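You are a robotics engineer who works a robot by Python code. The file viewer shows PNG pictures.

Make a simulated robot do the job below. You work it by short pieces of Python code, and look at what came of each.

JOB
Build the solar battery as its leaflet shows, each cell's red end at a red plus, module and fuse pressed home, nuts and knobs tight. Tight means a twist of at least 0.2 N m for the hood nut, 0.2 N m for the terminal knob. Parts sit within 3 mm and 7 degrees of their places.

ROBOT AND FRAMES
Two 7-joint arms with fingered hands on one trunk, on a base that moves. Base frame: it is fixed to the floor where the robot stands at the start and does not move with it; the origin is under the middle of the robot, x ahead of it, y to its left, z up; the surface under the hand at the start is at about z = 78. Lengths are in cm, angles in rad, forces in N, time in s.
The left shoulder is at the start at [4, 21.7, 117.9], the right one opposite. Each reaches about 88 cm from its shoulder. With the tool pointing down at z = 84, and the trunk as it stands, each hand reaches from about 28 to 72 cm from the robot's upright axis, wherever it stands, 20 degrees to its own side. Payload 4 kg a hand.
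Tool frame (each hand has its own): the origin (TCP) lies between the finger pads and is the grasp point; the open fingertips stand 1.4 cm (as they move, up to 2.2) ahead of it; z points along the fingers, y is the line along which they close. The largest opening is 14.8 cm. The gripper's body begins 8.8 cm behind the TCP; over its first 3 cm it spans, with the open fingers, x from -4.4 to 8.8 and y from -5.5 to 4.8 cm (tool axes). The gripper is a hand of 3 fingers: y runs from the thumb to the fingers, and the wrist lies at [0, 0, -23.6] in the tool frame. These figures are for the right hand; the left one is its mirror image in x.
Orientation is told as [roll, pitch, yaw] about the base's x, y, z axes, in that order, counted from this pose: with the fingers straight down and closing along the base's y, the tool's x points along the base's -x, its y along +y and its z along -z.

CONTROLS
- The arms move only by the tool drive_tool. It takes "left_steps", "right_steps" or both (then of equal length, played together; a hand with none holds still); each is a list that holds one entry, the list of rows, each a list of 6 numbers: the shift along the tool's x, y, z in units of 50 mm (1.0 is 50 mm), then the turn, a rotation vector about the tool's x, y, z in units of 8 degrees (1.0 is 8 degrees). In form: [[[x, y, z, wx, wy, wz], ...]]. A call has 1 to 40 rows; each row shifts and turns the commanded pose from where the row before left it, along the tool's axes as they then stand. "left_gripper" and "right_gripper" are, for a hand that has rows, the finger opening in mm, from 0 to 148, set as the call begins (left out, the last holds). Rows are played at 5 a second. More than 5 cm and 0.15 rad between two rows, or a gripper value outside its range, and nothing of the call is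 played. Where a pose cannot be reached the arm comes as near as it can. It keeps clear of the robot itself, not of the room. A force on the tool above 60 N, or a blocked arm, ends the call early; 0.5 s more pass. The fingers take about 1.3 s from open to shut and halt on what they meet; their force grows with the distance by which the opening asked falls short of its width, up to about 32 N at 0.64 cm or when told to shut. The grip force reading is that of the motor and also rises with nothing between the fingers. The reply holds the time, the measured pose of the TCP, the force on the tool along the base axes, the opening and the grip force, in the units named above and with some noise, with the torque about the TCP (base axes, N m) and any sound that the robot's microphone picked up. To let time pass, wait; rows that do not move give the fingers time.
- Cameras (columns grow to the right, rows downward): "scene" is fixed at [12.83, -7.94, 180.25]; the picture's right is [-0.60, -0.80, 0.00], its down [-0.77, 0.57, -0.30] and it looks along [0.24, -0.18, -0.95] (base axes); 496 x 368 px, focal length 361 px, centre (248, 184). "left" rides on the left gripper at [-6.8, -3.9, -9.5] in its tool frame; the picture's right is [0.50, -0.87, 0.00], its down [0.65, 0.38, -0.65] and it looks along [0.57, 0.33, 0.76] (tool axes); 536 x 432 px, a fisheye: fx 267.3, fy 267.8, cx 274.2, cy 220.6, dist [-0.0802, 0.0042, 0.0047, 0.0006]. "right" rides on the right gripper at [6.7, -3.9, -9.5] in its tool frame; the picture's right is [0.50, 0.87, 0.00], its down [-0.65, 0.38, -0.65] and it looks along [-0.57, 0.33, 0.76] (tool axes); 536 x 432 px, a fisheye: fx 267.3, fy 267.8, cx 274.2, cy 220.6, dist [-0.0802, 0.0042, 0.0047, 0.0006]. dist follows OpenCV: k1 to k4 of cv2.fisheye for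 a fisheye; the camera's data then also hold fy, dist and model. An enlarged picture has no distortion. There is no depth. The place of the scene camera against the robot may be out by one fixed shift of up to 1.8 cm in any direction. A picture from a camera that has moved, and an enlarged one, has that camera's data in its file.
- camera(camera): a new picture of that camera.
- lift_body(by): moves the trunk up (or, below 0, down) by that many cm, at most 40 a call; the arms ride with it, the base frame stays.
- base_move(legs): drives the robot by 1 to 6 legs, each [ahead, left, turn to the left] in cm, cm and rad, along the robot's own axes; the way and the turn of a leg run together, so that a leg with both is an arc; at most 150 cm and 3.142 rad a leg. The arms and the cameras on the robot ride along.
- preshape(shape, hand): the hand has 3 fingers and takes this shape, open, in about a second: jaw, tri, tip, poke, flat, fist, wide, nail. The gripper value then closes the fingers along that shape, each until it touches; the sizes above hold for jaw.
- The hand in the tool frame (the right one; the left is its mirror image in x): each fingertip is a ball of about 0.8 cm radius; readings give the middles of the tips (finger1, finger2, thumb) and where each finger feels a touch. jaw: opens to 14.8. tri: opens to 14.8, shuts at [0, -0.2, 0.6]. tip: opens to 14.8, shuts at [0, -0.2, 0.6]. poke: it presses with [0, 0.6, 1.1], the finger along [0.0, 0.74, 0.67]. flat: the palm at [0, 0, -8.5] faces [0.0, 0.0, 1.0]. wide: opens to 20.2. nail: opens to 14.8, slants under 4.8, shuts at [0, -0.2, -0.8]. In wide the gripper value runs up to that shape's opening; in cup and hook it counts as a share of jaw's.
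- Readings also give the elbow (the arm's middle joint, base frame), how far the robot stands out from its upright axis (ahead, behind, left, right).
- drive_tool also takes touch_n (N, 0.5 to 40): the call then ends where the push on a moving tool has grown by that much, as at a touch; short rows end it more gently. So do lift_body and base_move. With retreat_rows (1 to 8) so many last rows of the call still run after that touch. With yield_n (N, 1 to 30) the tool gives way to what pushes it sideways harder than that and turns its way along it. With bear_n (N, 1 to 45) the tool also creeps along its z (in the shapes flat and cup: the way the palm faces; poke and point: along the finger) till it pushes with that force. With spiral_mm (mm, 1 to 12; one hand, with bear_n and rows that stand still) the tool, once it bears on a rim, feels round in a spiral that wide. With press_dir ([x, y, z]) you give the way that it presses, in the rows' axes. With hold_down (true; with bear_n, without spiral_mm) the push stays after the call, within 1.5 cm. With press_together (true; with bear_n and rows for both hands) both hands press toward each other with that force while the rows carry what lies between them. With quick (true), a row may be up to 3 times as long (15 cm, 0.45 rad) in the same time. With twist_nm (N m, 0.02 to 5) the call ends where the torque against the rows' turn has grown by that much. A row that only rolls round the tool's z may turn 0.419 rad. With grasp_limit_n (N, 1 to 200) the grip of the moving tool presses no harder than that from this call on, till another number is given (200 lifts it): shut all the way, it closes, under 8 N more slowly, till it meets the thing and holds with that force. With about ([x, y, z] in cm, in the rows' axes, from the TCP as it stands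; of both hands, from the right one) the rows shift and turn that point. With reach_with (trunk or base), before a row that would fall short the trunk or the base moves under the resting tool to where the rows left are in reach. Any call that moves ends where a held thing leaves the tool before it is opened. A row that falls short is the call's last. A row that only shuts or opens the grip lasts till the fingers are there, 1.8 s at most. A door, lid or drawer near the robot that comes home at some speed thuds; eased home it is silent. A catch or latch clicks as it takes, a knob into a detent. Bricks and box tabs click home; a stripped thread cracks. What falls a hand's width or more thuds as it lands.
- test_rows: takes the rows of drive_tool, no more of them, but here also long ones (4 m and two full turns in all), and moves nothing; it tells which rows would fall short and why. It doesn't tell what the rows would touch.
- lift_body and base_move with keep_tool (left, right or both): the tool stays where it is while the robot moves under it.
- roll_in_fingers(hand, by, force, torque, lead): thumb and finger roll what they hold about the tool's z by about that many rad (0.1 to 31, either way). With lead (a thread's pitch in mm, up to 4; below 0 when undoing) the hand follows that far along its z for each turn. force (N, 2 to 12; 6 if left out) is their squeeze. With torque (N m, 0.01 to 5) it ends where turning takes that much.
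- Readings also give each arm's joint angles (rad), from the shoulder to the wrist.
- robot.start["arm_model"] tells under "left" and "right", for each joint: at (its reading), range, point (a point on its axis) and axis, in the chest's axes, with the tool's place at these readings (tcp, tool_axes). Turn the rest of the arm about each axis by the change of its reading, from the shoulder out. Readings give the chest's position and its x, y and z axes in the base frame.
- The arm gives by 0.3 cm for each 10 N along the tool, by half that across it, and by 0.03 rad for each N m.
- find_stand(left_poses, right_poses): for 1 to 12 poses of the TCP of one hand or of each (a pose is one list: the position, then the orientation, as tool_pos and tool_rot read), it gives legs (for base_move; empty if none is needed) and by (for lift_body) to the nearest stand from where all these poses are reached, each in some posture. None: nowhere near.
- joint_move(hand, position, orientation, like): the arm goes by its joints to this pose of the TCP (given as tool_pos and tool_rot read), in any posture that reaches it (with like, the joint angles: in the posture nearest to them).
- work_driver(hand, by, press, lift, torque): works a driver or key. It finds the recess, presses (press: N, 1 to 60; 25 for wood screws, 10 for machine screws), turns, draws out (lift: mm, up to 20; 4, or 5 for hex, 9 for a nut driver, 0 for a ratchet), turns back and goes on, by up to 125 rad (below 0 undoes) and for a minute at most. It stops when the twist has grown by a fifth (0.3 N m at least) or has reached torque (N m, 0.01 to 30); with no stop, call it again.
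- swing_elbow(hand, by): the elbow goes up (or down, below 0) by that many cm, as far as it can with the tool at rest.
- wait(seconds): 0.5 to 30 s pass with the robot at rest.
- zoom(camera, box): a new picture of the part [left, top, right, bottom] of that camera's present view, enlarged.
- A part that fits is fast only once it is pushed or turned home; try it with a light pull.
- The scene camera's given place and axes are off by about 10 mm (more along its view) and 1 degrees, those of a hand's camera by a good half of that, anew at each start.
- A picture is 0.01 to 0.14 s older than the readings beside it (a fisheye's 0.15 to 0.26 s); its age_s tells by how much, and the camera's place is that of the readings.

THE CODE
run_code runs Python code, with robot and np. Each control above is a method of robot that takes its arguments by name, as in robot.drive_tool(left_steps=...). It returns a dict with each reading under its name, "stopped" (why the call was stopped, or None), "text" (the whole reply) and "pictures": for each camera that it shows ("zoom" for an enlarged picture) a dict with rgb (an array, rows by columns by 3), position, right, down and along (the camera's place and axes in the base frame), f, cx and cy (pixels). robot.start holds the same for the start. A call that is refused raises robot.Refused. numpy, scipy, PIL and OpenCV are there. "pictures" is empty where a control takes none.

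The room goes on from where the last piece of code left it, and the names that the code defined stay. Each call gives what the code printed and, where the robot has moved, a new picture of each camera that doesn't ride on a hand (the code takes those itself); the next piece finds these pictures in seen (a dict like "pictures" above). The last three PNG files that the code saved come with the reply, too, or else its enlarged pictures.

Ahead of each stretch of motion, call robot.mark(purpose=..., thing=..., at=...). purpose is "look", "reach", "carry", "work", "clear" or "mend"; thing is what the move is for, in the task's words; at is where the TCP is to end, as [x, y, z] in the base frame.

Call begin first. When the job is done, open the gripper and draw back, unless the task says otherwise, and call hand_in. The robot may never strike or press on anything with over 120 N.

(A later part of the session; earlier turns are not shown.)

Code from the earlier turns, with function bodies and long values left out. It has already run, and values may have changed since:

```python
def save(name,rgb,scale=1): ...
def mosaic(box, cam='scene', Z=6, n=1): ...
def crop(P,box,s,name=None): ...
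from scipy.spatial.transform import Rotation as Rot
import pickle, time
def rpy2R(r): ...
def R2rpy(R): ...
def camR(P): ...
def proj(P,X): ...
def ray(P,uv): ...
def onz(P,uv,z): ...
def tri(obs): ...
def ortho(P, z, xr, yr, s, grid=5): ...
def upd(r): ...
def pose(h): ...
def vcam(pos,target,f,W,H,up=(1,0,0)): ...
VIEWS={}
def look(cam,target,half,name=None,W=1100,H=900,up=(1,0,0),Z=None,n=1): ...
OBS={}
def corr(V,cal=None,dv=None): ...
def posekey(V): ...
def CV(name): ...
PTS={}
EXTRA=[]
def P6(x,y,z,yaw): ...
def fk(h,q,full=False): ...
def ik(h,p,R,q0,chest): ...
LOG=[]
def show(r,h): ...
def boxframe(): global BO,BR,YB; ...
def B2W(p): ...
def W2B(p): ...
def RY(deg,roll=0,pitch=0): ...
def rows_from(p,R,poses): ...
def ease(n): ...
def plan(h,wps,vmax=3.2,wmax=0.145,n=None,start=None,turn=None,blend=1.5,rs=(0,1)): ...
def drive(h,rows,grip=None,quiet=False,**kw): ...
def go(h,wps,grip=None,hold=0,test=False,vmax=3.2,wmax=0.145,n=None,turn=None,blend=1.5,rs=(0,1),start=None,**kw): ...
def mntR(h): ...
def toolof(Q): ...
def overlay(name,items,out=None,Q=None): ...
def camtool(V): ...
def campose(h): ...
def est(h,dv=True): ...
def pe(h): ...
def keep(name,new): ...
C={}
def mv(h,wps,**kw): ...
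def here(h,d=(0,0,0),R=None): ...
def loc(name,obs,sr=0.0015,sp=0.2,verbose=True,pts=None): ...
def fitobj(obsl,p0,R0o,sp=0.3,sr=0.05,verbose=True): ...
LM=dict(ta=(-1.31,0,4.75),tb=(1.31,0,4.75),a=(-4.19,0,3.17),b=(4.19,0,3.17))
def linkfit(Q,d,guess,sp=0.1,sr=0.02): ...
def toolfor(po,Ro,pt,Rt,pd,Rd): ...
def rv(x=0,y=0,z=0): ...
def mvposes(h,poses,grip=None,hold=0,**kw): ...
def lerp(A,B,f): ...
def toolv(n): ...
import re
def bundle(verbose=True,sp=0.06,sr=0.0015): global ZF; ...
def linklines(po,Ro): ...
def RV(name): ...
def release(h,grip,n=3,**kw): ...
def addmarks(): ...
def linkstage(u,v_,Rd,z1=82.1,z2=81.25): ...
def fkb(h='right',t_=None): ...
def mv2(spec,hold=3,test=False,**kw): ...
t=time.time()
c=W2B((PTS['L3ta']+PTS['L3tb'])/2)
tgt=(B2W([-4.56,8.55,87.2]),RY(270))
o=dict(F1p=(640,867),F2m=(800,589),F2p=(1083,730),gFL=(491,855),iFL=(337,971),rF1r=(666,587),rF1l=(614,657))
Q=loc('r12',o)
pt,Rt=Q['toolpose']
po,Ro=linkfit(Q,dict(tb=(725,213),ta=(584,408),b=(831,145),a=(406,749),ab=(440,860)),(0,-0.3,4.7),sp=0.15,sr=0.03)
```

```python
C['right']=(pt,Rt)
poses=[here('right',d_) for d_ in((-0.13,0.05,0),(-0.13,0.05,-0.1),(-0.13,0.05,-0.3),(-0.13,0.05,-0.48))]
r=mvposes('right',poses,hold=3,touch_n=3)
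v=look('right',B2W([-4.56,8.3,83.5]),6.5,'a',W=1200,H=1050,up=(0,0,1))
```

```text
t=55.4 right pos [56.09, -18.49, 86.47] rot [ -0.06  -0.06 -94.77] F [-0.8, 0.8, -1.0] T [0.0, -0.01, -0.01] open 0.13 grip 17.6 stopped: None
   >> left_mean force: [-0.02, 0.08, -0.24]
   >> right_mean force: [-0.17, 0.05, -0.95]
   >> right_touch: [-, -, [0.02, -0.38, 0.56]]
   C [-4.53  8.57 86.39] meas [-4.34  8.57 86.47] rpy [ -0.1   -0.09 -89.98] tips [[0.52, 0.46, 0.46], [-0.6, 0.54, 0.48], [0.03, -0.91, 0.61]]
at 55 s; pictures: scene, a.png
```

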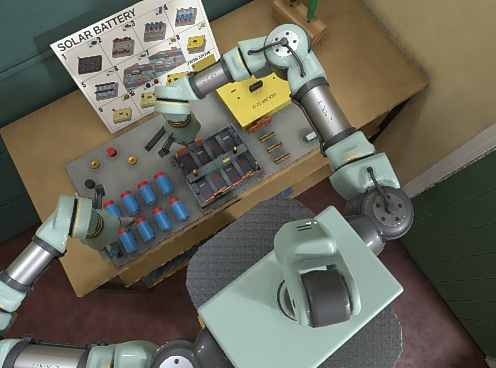

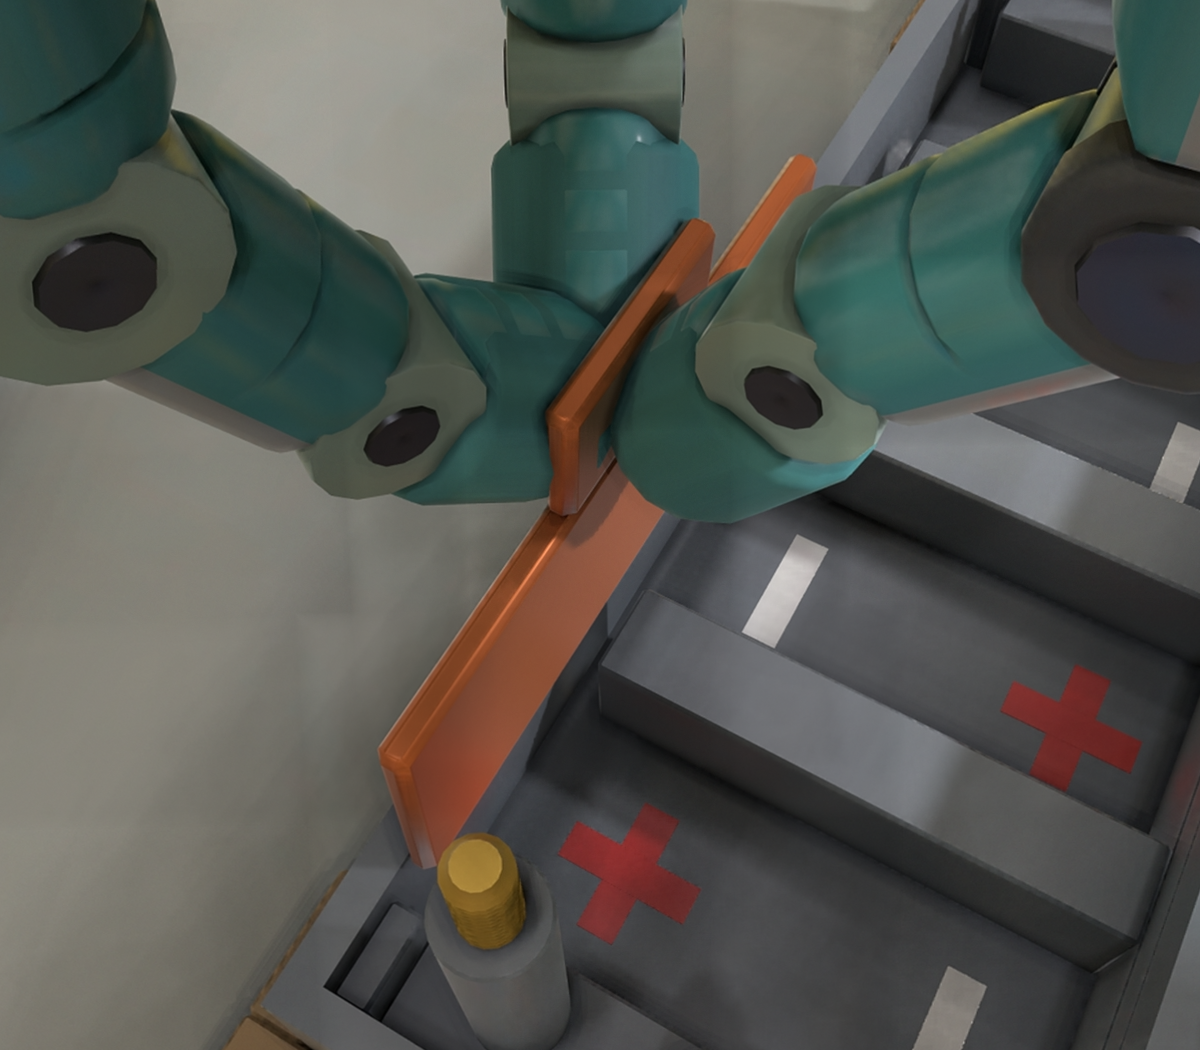

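```python
keep('a','r13')
o=dict(F1p=(630,874),F2m=(786,591),F2p=(1072,727),gFL=(475,865),iFL=(323,986),rF1r=(651,590),rF1l=(600,662))
Q=loc('r13',o);pt,Rt=Q['toolpose']
po,Ro=linkfit(Q,dict(tb=(700,226),ta=(563,419),b=(801,160),a=(393,753),ab=(426,865)),(0,-0.27,4.63),sp=0.15,sr=0.03)
for k in('ab','bb','a','b'): print(k,W2B(po+Ro@np.array(LM[k])))
for t_ in LOG[-3:]: print(*fkb('right',t_))
v=look('scene',B2W([-3,8.3,82.5]),7,'c',W=1000,H=600)
```

```text
loc r13 d [-0.017 -0.077 -0.042] [-0.045 -0.021  0.065] res {'F1p': [-0.9, -2.8], 'F2m': [0.8, -1.4], 'F2p': [-0.2, -0.6], 'gFL': [1.6, 1.3], 'iFL': [1.8, 2.8], 'rF1r': [-1.9, -1.4], 'rF1l': [-0.4, 3.9]} 
  tool box [-4.26  8.57 86.44] rpy [ -0.12  -0.17 -89.88]
fit res [-0.6 -0.6 -1.  -1.8  1.   1.6  1.3  3.8 -0.4 -1.8] sd [0.021 0.023 0.03  0.245 0.287 0.17 ]
link foot [-4.28  8.38 81.82] rot [1.37 1.38 0.04] in tool [ 0.04 -0.17  4.62]
ab [-8.472  8.379 81.958]
bb [-0.095  8.387 81.756]
a [-8.397  8.304 85.086]
b [-0.019  8.313 84.885]
[17.921 -0.122 83.789] [17.941  0.29  83.57 ] [ 1.721  0.908 -2.149  2.063 -2.089  1.332 -2.269]
[-4.45   8.134 87.039] [-4.393  8.482 86.69 ] [ 1.674  0.297 -1.965  1.576 -1.883  1.429 -2.222]
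[-4.437  8.154 86.675] [-4.34   8.567 86.47 ] [ 1.667  0.295 -1.967  1.569 -1.883  1.426 -2.225]
at 55 s; pictures: c.png
```

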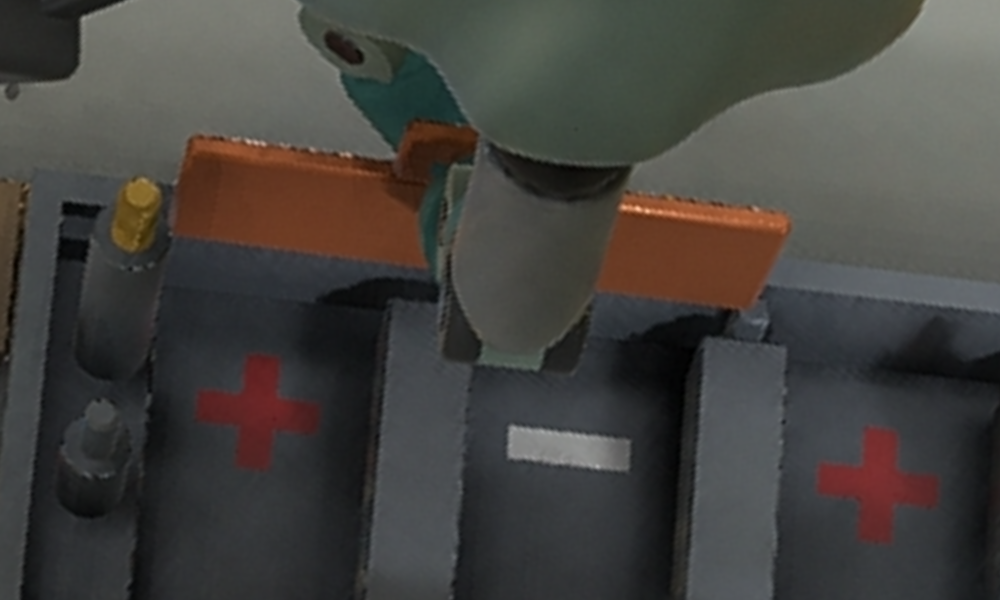

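```python
C['right']=(pt,Rt)
poses=[here('right',d_) for d_ in((-0.2,-0.03,0.05),(-0.27,-0.03,0.05),(-0.27,-0.03,0.0),(-0.27,-0.03,-0.2),(-0.27,-0.03,-0.45),(-0.27,-0.03,-0.6))]
r=mvposes('right',poses,hold=3,touch_n=2.5)
v=look('right',B2W([-4.56,8.3,83.5]),6.5,'a',W=1200,H=1050,up=(0,0,1))
v=look('scene',B2W([-3,8.3,82.5]),7,'c',W=1000,H=500)
```

```text
t=57.4 right pos [56.2, -18.09, 85.74] rot [ -0.06   0.   -94.54] F [0.1, -0.9, 1.4] T [0.06, 0.01, -0.01] open 0.13 grip 17.6 stopped: None
   >> left_mean force: [0.48, 0.02, -0.28]
   >> right_mean force: [-0.26, -0.41, 0.03]
   >> right_touch: [-, -, [-0.01, -0.41, 0.59]]
   C [-4.53  8.54 85.84] meas [-4.67  8.57 85.76] rpy [ -0.12  -0.02 -89.85] tips [[0.52, 0.46, 0.46], [-0.6, 0.54, 0.48], [0.03, -0.91, 0.61]]
at 57 s; pictures: scene, a.png, c.png
```

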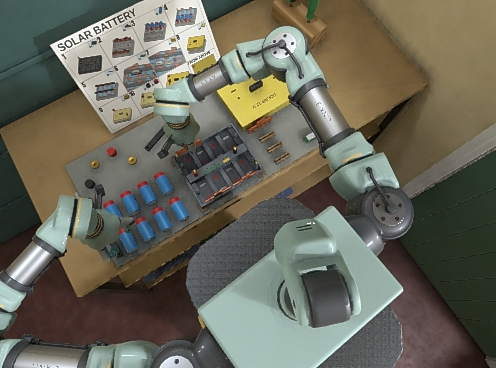

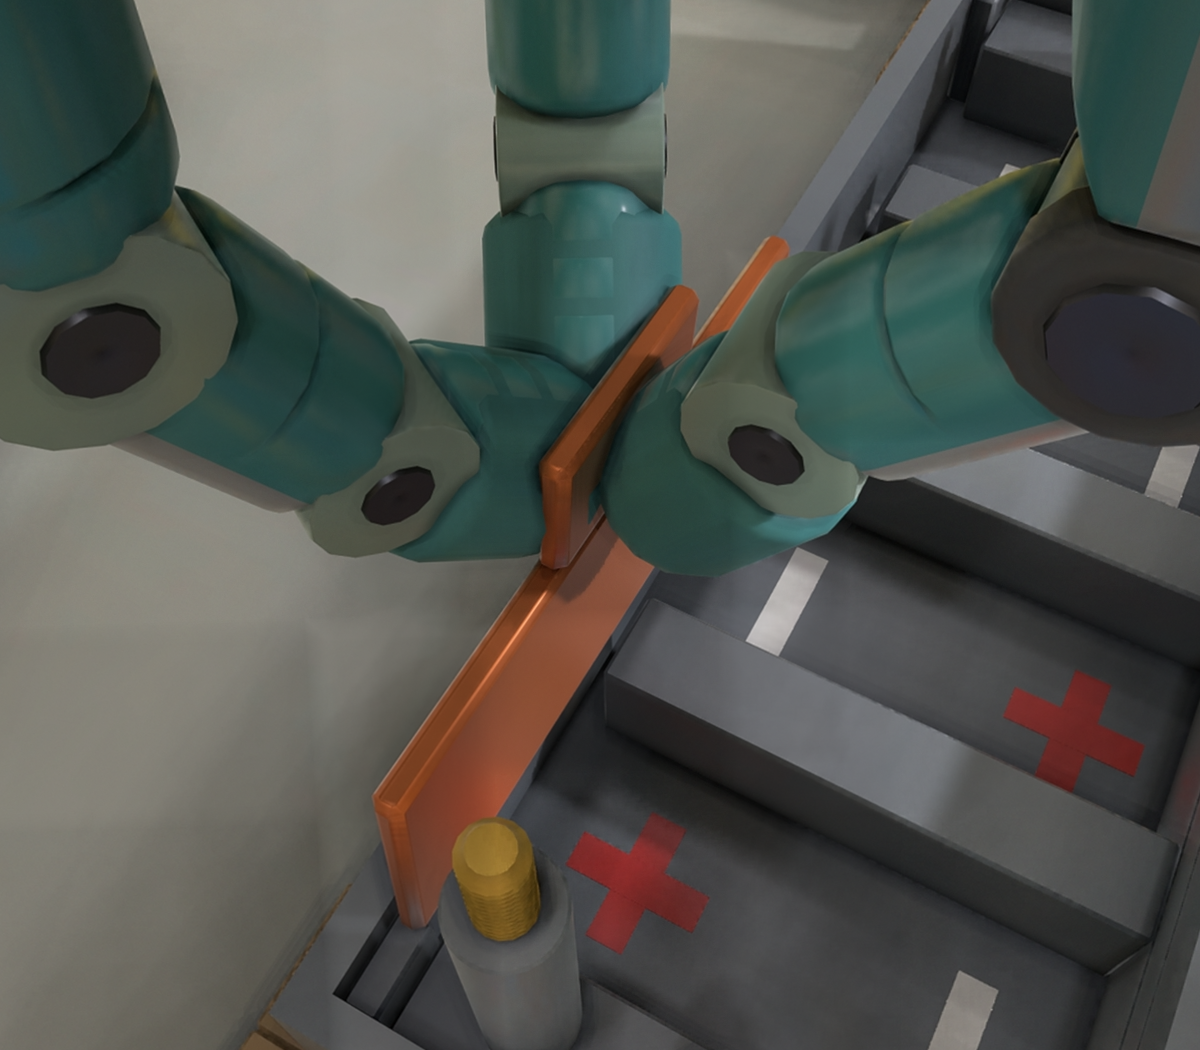

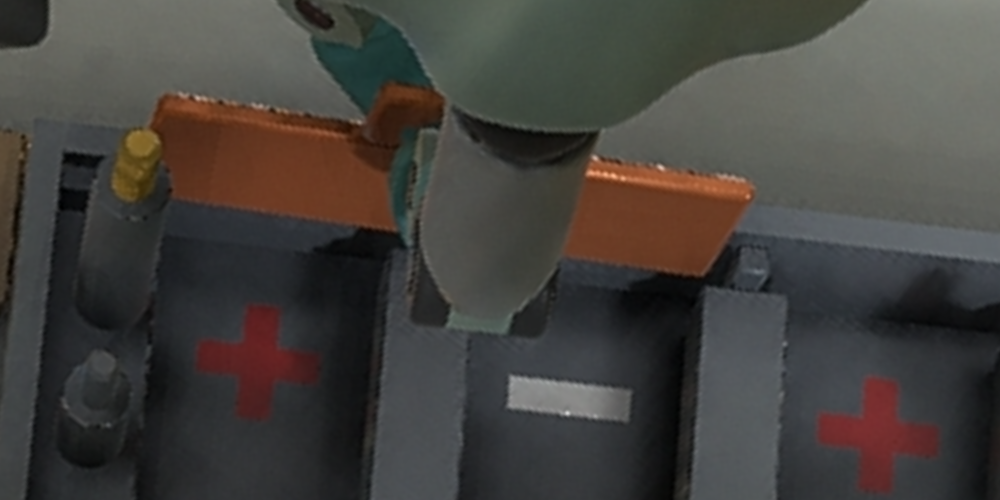

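```python
keep('a','r14')
o=dict(F1p=(638,883),F2m=(788,602),F2p=(1074,731),gFL=(492,848),iFL=(333,993),rF1r=(653,599),rF1l=(605,671))
Q=loc('r14',o);pt,Rt=Q['toolpose']
po,Ro=linkfit(Q,dict(tb=(684,291),ta=(556,466),b=(775,241),a=(388,801),ab=(413,924)),(0.2,-0.22,4.63),sp=0.2,sr=0.08)
for k in('ab','bb','a','b'): print(k,W2B(po+Ro@np.array(LM[k])))
for t_ in LOG[-3:]: print(*fkb('right',t_))
print(LOG[-1])
```

```text
loc r14 d [ 0.032 -0.014  0.053] [-0.048 -0.022  0.038] res {'F1p': [-1.0, -2.9], 'F2m': [-0.1, -1.4], 'F2p': [-0.3, 0.1], 'gFL': [0.1, 1.9], 'iFL': [1.2, 2.6], 'rF1r': [0.1, -1.7], 'rF1l': [0.3, 2.6]} 
  tool box [-4.61  8.57 85.83] rpy [ -0.16  -0.08 -89.87]
fit res [-0.2 -0.8 -0.4 -0.3  0.3  1.   0.5  1.  -0.1 -0.8] sd [0.019 0.02  0.027 0.211 0.276 0.156]
link foot [-4.84  8.38 81.25] rot [1.27 4.44 0.3 ] in tool [ 0.23 -0.18  4.58]
ab [-9.012  8.358 81.612]
bb [-0.657  8.409 80.964]
a [-8.77   8.29  84.732]
b [-0.415  8.34  84.084]
[-4.45   8.134 87.039] [-4.393  8.482 86.69 ] [ 1.674  0.297 -1.965  1.576 -1.883  1.429 -2.222]
[-4.437  8.154 86.675] [-4.34   8.567 86.47 ] [ 1.667  0.295 -1.967  1.569 -1.883  1.426 -2.225]
[-4.81   8.125 85.99 ] [-4.747  8.643 85.74 ] [ 1.653  0.284 -1.969  1.557 -1.888  1.417 -2.22 ]
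time_s: 57.4
left_tool_pos: [44.09, 11.88, 90.2]
left_tool_rot: [-0.004, 0.003, -0.076]
left_force: [0.9, 0.5, 0.0]
left_mean force: [0.48, 0.02, -0.28]
left_wrist_torque: [0.02, 0.03, -0.02]
left_opening: 5.04
left_finger_force: 0.1
left_shape: jaw
left_fingertips: [[-2.87, 1.57, 0.47], [2.75, 1.62, 0.52], [-0.04, -3.26, 0.58]]
left_joint angles: [1.529, 0.953, -1.651, 2.199, -2.22, 1.799, -0.963]
left_elbow: [31.97, 36.99, 116.18]
right_tool_pos: [56.2, -18.09, 85.74]
right_tool_rot: [-0.001, 0.0, -1.65]
right_force: [0.1, -0.9, 1.4]
right_mean force: [-0.26, -0.41, 0.03]
right_wrist_torque: [0.06, 0.01, -0.01]
right_opening: 0.13
right_finger_force: 17.6
right_shape: jaw
right_fingertips: [[0.52, 0.46, 0.46], [-0.6, 0.54, 0.48], [0.03, -0.91, 0.61]]
right_touch: [-, -, [-0.01, -0.41, 0.59]]
right_joint angles: [1.653, 0.284, -1.969, 1.557, -1.888, 1.417, -2.22]
right_elbow: [44.42, -42.04, 119.49]
right joints allow a turn about the tool's z of: [5.76, -0.698]
trunk travel left (down, up): [-34.8, 15.8]
robot x, y, heading: [4.0, -12.7, 0.009]
stands out: [57.7, 27.6, 56.4, 36.4]
chest position: [5.06, -12.61, 117.55]
chest axes: [[1.0, 0.0044, -0.0046], [-0.0044, 1.0, -0.0009], [0.0046, 0.001, 1.0]]
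at 57 s; pictures: none, as the robot has not moved
```

```python
C['right']=(pt,Rt)
robot.mark(purpose='mend',thing='third link plate',at=B2W([-4.5,8.55,84]).tolist())
poses=[here('right',d_) for d_ in((0.12,-0.03,0.08),(0.27,-0.04,0.08),(0.28,-0.04,0.08),(0.28,-0.04,-0.05),(0.26,-0.04,-0.3),(0.24,-0.04,-0.55))]
r=mvposes('right',poses,hold=3,touch_n=2.5)
v=look('scene',B2W([-3,8.3,82.5]),7,'c',W=1000,H=500)
v=look('right',B2W([-4.56,8.3,83]),6.5,'a',W=1000,H=850,up=(0,0,1))
```

```text
t=59.3 right pos [56.1, -18.42, 85.63] rot [ -0.06   0.   -94.54] F [0.9, 1.9, 0.1] T [0.01, 0.03, -0.02] open 0.13 grip 17.9 stopped: stopped in row 7 (right hand): the force on the tool changed by as much as was asked; the commanded pose now lies on the row's line, as far along as the tool got
   >> right_touch: [-, -, [-0.02, -0.34, 0.59]]
   C [-4.49  8.57 85.7 ] meas [-4.49  8.57 85.7 ] rpy [ -0.04  -0.08 -89.86] tips [[0.52, 0.46, 0.46], [-0.6, 0.54, 0.48], [0.03, -0.91, 0.61]]
at 59 s; pictures: scene, c.png, a.png
```

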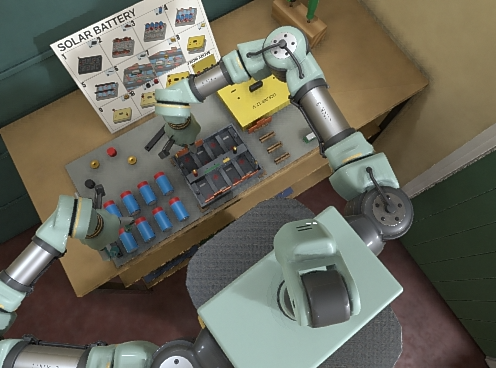

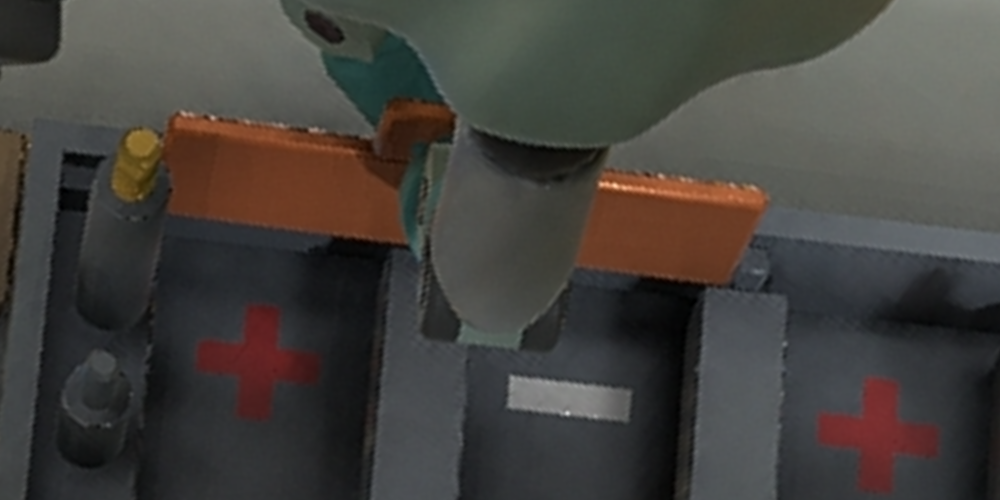

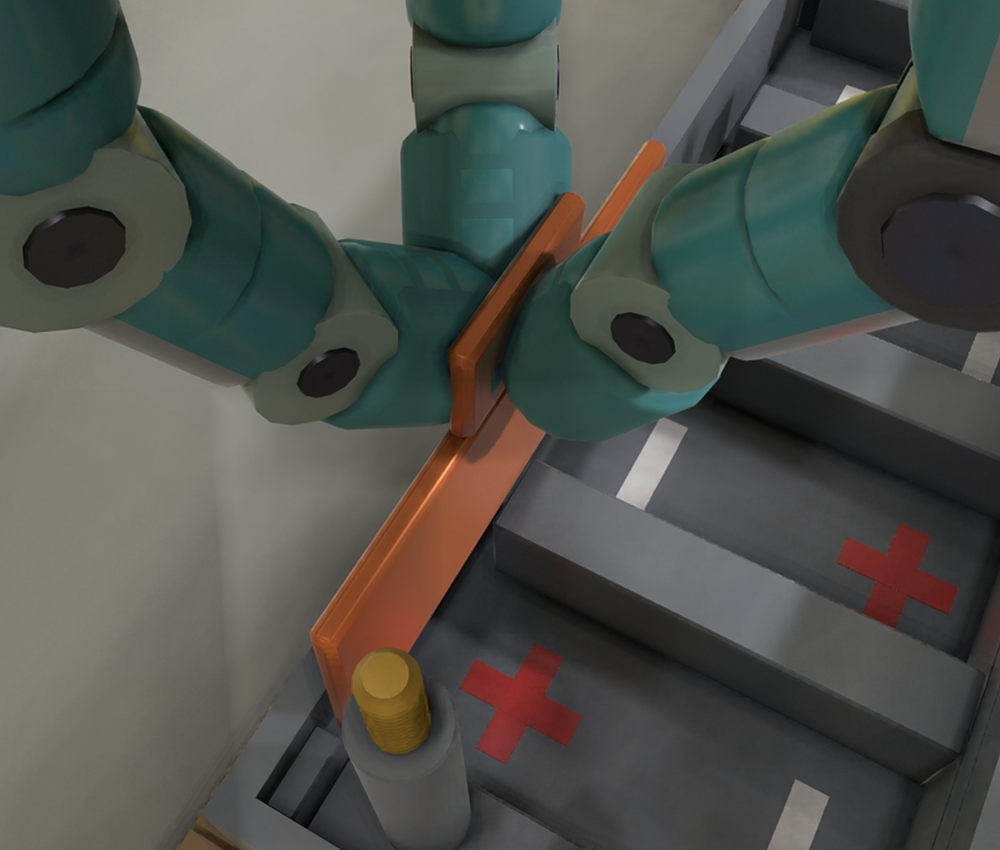

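```python
robot.mark(purpose='carry',thing='third link plate',at=B2W([-4.55,8.55,84]).tolist())
poses=[here('right',(-0.08,0,z_)) for z_ in(-0.1,-0.35,-0.7,-1.05,-1.4,-1.65,-1.8)]
r=mvposes('right',poses,hold=2,touch_n=5)
v=look('scene',B2W([-3,8.3,82]),7,'c',W=1000,H=500)
```

```text
t=60.6 right pos [55.93, -18.28, 85.38] rot [ -0.17  -0.11 -94.65] F [0.3, 0.0, 0.2] T [0.0, 0.01, -0.01] open 0.13 grip 17.8 stopped: stopped in row 4 (right hand): the force on the tool changed by as much as was asked; the commanded pose now lies on the row's line, as far along as the tool got
   >> right_touch: [-, -, [0.03, -0.36, 0.59]]
   C [-4.61  8.55 85.51] meas [-4.61  8.55 85.51] rpy [ -0.12  -0.16 -89.88] tips [[0.52, 0.46, 0.46], [-0.6, 0.54, 0.48], [0.03, -0.91, 0.61]]
at 61 s; pictures: scene, c.png
```

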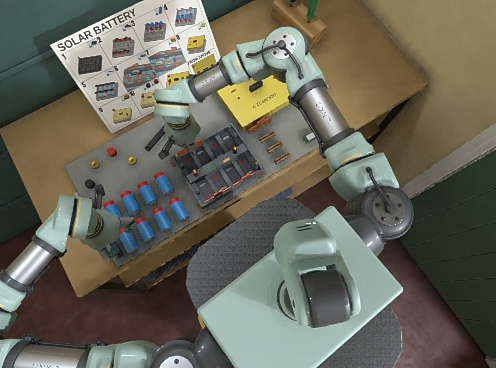

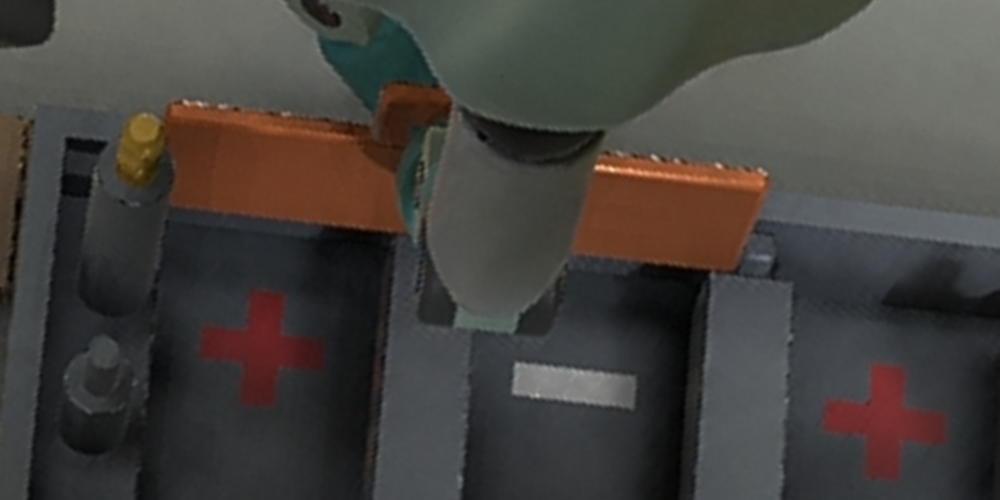

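```python
v=look('right',B2W([-4.56,8.3,83]),6.5,'a',W=1200,H=1050,up=(0,0,1))
```

```text
at 61 s; pictures: a.png
```

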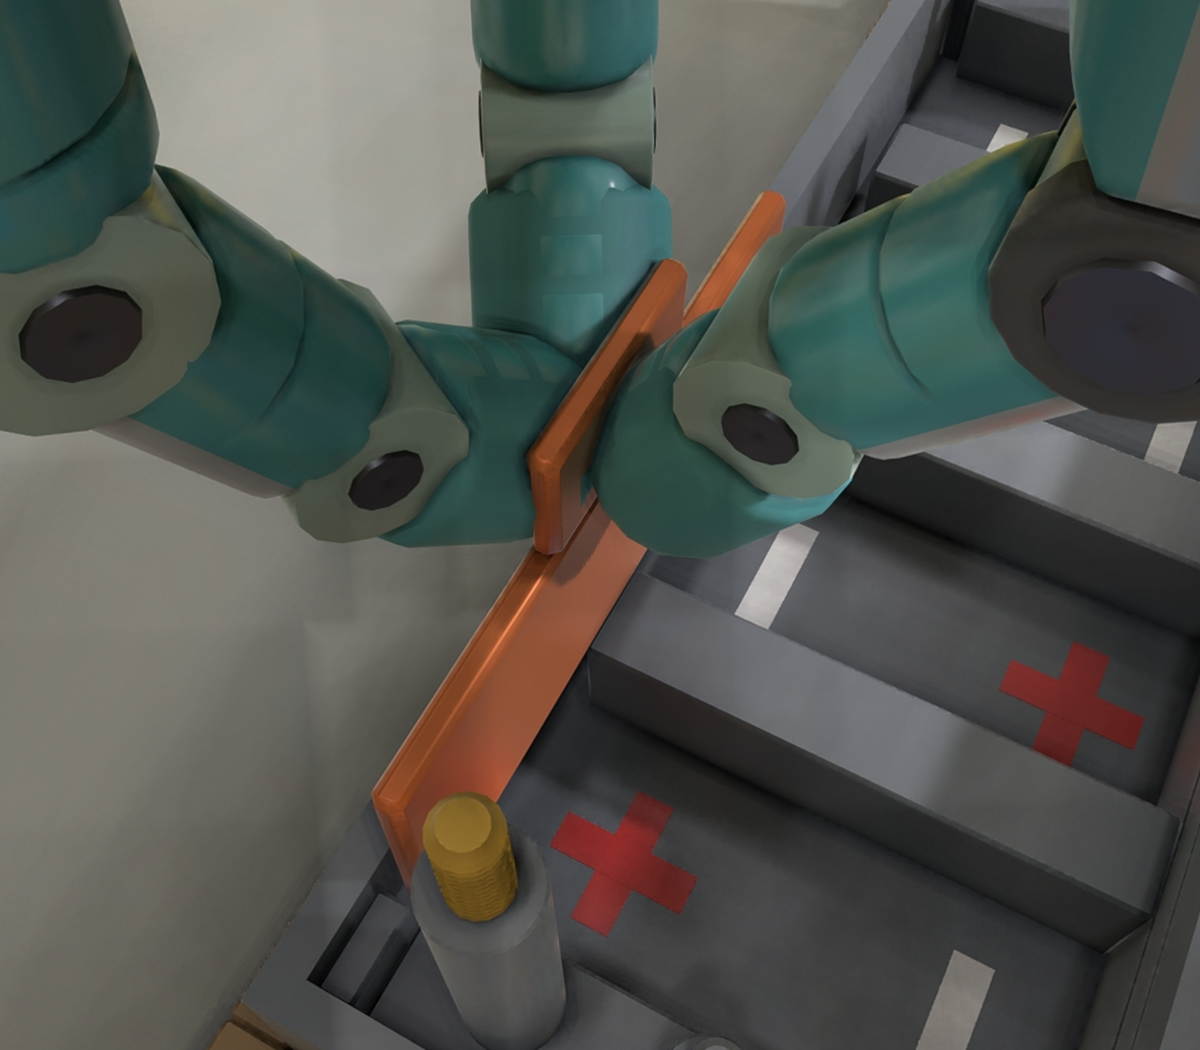

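```python
keep('a','r15')
o=dict(F1p=(624,864),F2m=(777,577),F2p=(1072,704),gFL=(464,823),iFL=(307,979),rF1l=(590,649))
Q=loc('r15',o);pt,Rt=Q['toolpose']
po,Ro=linkfit(Q,dict(tb=(672,266),ta=(544,461),b=(771,196),a=(388,799)),(0.0,-0.25,4.6),sp=0.2,sr=0.04)
for k in('ab','bb','a','b'): print(k,W2B(po+Ro@np.array(LM[k])))
print(W2B(onz(Q,[(645,550),(590,649),(500,797)],81.02)))
v=look('right',B2W([-4.8,8.1,81.1]),1.6,'b',W=800,H=700,up=(0,0,1))
```

```text
loc r15 d [-0.154 -0.079 -0.028] [-0.035 -0.013  0.011] res {'F1p': [-0.7, -2.4], 'F2m': [0.7, -2.5], 'F2p': [-0.4, 1.4], 'gFL': [0.2, 1.2], 'iFL': [1.7, 2.1], 'rF1l': [-1.0, 0.4]} 
  tool box [-4.54  8.48 85.54] rpy [ -0.04  -0.24 -89.83]
fit res [ 0.4  0.1 -0.6 -0.4  0.   0.1  0.3  0.2] sd [0.039 0.036 0.034 0.296 0.536 0.167]
link foot [-4.46  8.33 80.91] rot [1.72 0.02 0.55] in tool [-0.06 -0.14  4.63]
ab [-8.652  8.291 80.952]
bb [-0.273  8.371 80.951]
a [-8.651  8.197 84.081]
b [-0.271  8.278 84.08 ]
[[-3.639  8.147 81.02 ]
 [-5.181  8.098 81.02 ]
 [-7.291  8.108 81.02 ]]
at 61 s; pictures: b.png
```

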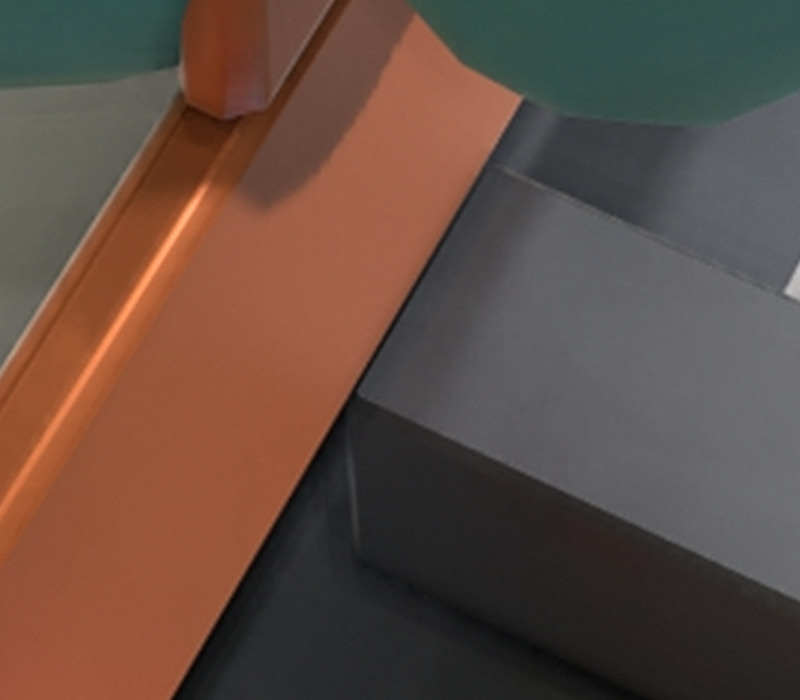

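```python
C['right']=(pt,Rt)
R_=Rot.from_rotvec([0,0,np.radians(-0.4)]).as_matrix()@Rt
poses=[here('right',d_,R_) for d_ in((-0.04,0.1,0.06),(-0.05,0.17,0.06),(-0.05,0.17,0),(-0.05,0.17,-0.25),(-0.05,0.15,-0.6),(-0.05,0.14,-1.0),(-0.05,0.13,-1.35),(-0.05,0.12,-1.58))]
r=mvposes('right',poses,hold=2,touch_n=5)
v=look('scene',B2W([-3,8.3,82]),7,'c',W=1000,H=500)
```

```text
t=62.5 right pos [56.19, -18.11, 85.25] rot [ -0.11  -0.17 -95.11] F [-0.8, 2.1, 2.6] T [-0.02, 0.03, -0.01] open 0.13 grip 18.1 stopped: stopped in row 7 (right hand): the force on the tool changed by as much as was asked; the commanded pose now lies on the row's line, as far along as the tool got
   >> right_touch: [-, -, [-0.02, -0.37, 0.63]]
   C [-4.74  8.56 85.28] meas [-4.74  8.56 85.28] rpy [ -0.11  -0.19 -90.34] tips [[0.52, 0.46, 0.46], [-0.48, 0.54, 0.5], [0.03, -0.91, 0.61]]
at 62 s; pictures: scene, c.png
```

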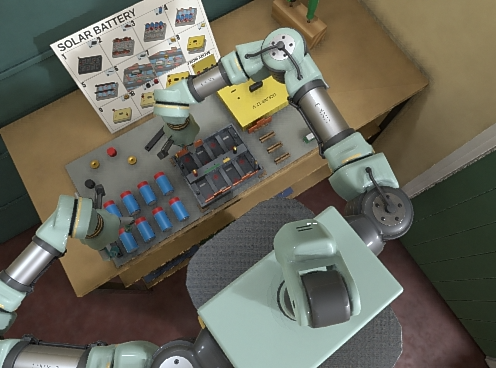

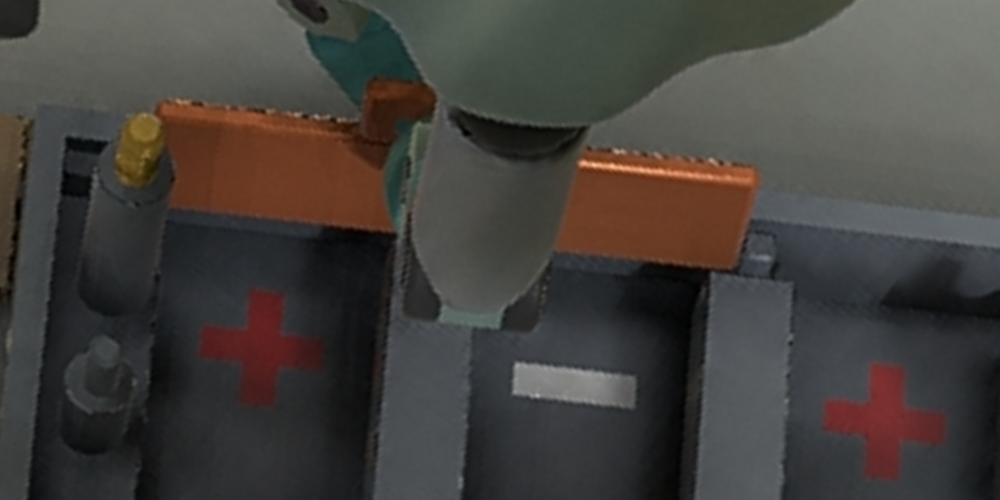

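```python
v=look('right',B2W([-4.56,8.3,83]),6.5,'a',W=1200,H=1050,up=(0,0,1))
v=look('scene',B2W([-0.6,8.3,81.4]),2.2,'b',W=700,H=500,n=4)
v=look('scene',B2W([-8.4,8.3,81.4]),2.2,'c',W=700,H=500,n=4)
save('d.png',np.hstack([VIEWS['c']['rgb'],VIEWS['b']['rgb']]))
save('a.png',VIEWS['a']['rgb']);save('e.png',VIEWS['r2']['rgb'][330:560,1100:1330],3)
```

```text
at 62 s; pictures: d.png, a.png, e.png
```

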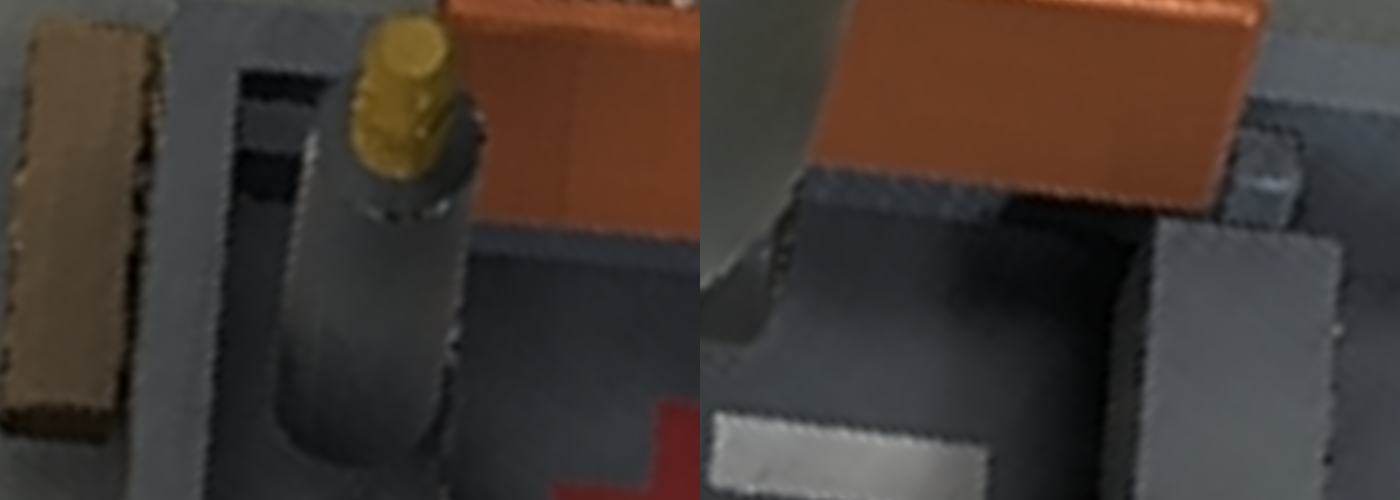

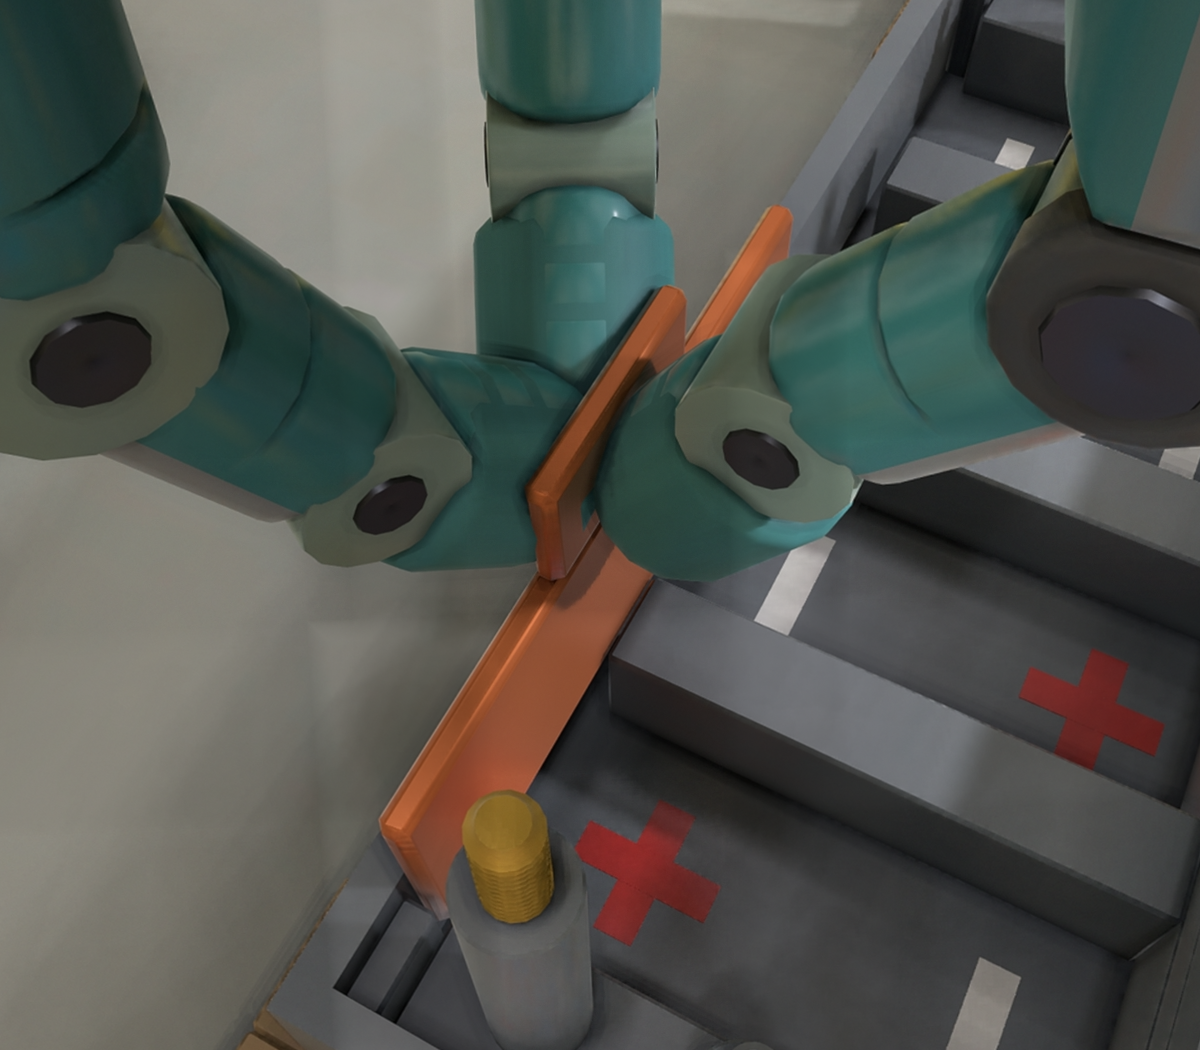

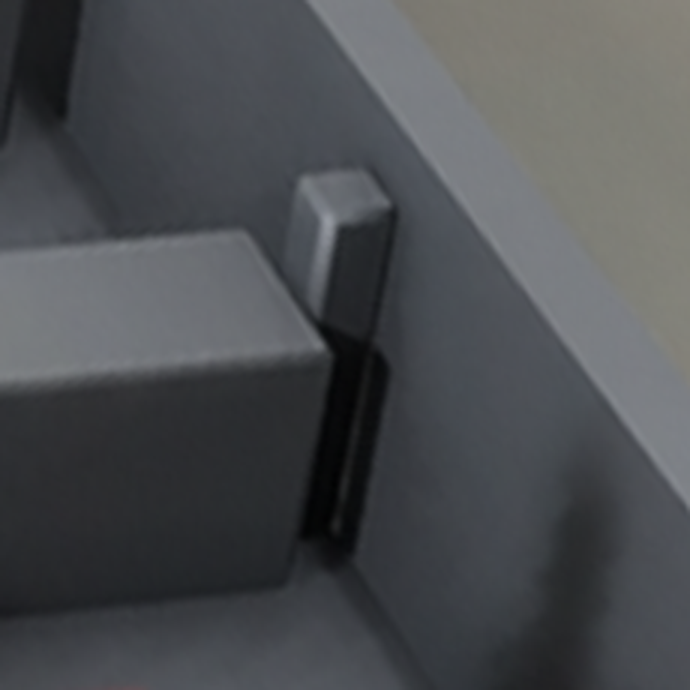

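```python
keep('a','r16')
o=dict(F1p=(647,872),F2m=(795,586),F2p=(1092,709),gFL=(504,820),iFL=(333,989),rF1l=(610,655),rF1r=(655,579))
Q=loc('r16',o);pt,Rt=Q['toolpose']
d=dict(tb=(670,292),ta=(543,497),b=(779,210),a=(395,826),ab=(440,916))
S=CV('b')
print('rib corners in scene',W2B(onz(S,[(457,219),(641,239)],81.02)),W2B(PTS['rF2l']),W2B(PTS['rF2r']))
ob=[(Q,LM[k],uv) for k,uv in d.items()]+[(S,(4.19,-0.15,0.06),(512,209)),(S,(4.19,0,3.17),(556,6))]
po,Ro=fitobj(ob,B2W([-4.5,8.33,80.9]),BR,sp=0.2,sr=0.05)
print(W2B(po),np.degrees(Rot.from_matrix(BR.T@Ro).as_rotvec()))
for k in('ab','bb','a','b'): print(k,W2B(po+Ro@np.array(LM[k])))
# thickness and slot from the earlier close views
Q9=VIEWS['r10']['loc'];print('rib end r10',W2B(onz(Q9,[(430,783),(375,873),(609,483),(564,556)],81.02)))
Q9=VIEWS['r13']['loc'];print('wall inner',W2B(onz(Q9,[(323,986),(385,888)],82.0)),'rib',W2B(onz(Q9,[(651,590),(600,662)],81.02)))
Q9=VIEWS['r14']['loc'];print('link top edges',W2B(onz(Q9,[(373,797),(405,808)],84.6)))
```

```text
loc r16 d [ 0.093 -0.028 -0.017] [-0.041 -0.028 -0.012] res {'F1p': [-1.8, -1.9], 'F2m': [-0.1, -3.6], 'F2p': [-0.6, 2.1], 'gFL': [-1.3, 2.6], 'iFL': [1.3, 0.9], 'rF1l': [-0.2, 1.4], 'rF1r': [2.6, -1.1]} 
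  tool box [-4.72  8.63 85.29] rpy [ -0.08  -0.26 -90.32]
rib corners in scene [[-0.591  8.077 81.02 ]
 [ 0.608  8.101 81.02 ]] [-0.621  8.082 81.027] [ 0.594  8.107 80.972]
fit res [ 2.9  2.5 -1.1 -1.1  1.4  0.9  0.4  1.3  0.4 -6.5 -2.2  1.   1.1 -5.7] sd [0.014 0.012 0.023 0.181 0.204 0.125]
[-4.425  8.407 80.658] [ 0.793 -3.464 -0.617]
ab [-8.61   8.453 80.445]
bb [-0.246  8.359 80.951]
a [-8.799  8.411 83.569]
b [-0.435  8.317 84.075]
rib end r10 [[-0.588 -8.108 81.02 ]
 [ 0.599 -8.115 81.02 ]
 [-5.16  -8.132 81.02 ]
 [-3.937 -8.142 81.02 ]]
wall inner [[-10.054   8.586  82.   ]
 [ -8.913   8.597  82.   ]] rib [[-3.956  8.056 81.02 ]
 [-5.143  8.128 81.02 ]]
link top edges [[-8.764  8.48  84.6  ]
 [-8.714  8.175 84.6  ]]
at 62 s; pictures: none, as the robot has not moved
```

```python
C['right']=(pt,Rt)
robot.mark(purpose='mend',thing='third link plate',at=B2W([-4.6,8.6,84]).tolist())
def rotB(R,x=0,y=0,z=0): return BR@Rot.from_rotvec(np.radians([x,y,z])).as_matrix()@BR.T@R
poses=[here('right',d_,rotB(Rt,y=a)) for d_,a in(((0,0,0.1),1.2),((0.05,0,0.1),2.8),((0.08,0,0),3.3),((0.08,0,-0.3),3.3),((0.08,0,-0.65),3.3),((0.08,0,-1.0),3.3),((0.08,0,-1.25),3.3))]
r=mvposes('right',poses,hold=2,touch_n=5)
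v=look('scene',B2W([-3,8.3,82]),7,'c',W=1000,H=500)
```

```text
t=64.2 right pos [56.15, -18.11, 85.24] rot [  0.     3.32 -95.11] F [-0.4, 3.5, 3.0] T [-0.04, 0.03, -0.03] open 0.14 grip 17.3 stopped: stopped in row 6 (right hand): the force on the tool changed by as much as was asked; the commanded pose now lies on the row's line, as far along as the tool got
   >> right_touch: [-, -, [0.0, -0.35, 0.62]]
   C [-4.6   8.57 85.3 ] meas [-4.6   8.57 85.3 ] rpy [  0.01   3.32 -90.38] tips [[0.52, 0.46, 0.46], [-0.48, 0.54, 0.5], [0.03, -0.91, 0.61]]
at 64 s; pictures: scene, c.png
```

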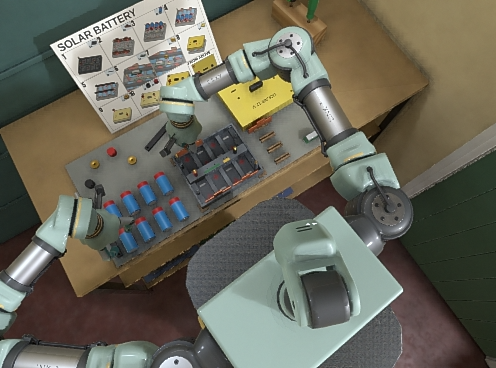

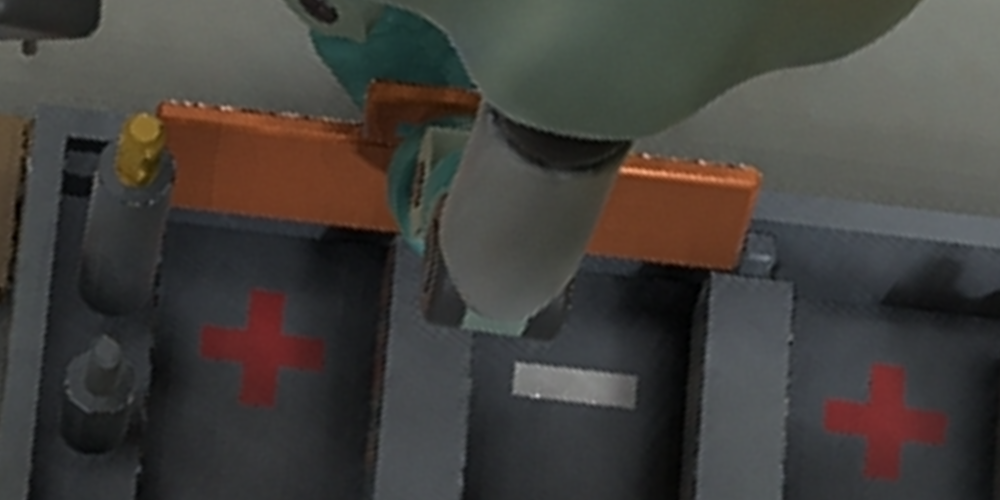

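```python
R1=C['right'][1]
steps=[((0,0,0.3),0,0,0),((0.02,0.03,0.42),1.2,1,0.5),((0.04,0.06,0.42),2.2,2,1.0),((0.04,0.06,0.38),2.2,2,1.0)]
poses=[here('right',d_,rotB(R1,a,b,c)) for d_,a,b,c in steps]
r=mvposes('right',poses,hold=3)
v=look('right',B2W([-4.56,8.3,83]),6.5,'a',W=1200,H=1050,up=(0,0,1))
v=look('scene',B2W([-0.6,8.3,81.4]),2.2,'b',W=700,H=500,n=4)
```

```text
t=65.8 right pos [56.12, -18.25, 85.47] rot [  1.78   5.16 -94.31] F [-0.8, -0.2, -0.8] T [0.02, 0.01, 0.01] open 0.13 grip 18.3 stopped: None
   >> left_mean force: [-0.1, -0.01, 0.24]
   >> right_mean force: [-0.65, -0.01, -0.8]
   >> right_touch: [-, -, [0.03, -0.37, 0.59]]
   C [-4.56  8.63 85.68] meas [-4.61  8.56 85.53] rpy [  1.82   5.22 -89.52] tips [[0.52, 0.46, 0.46], [-0.48, 0.54, 0.5], [0.03, -0.91, 0.61]]
at 66 s; pictures: scene, a.png, b.png
```

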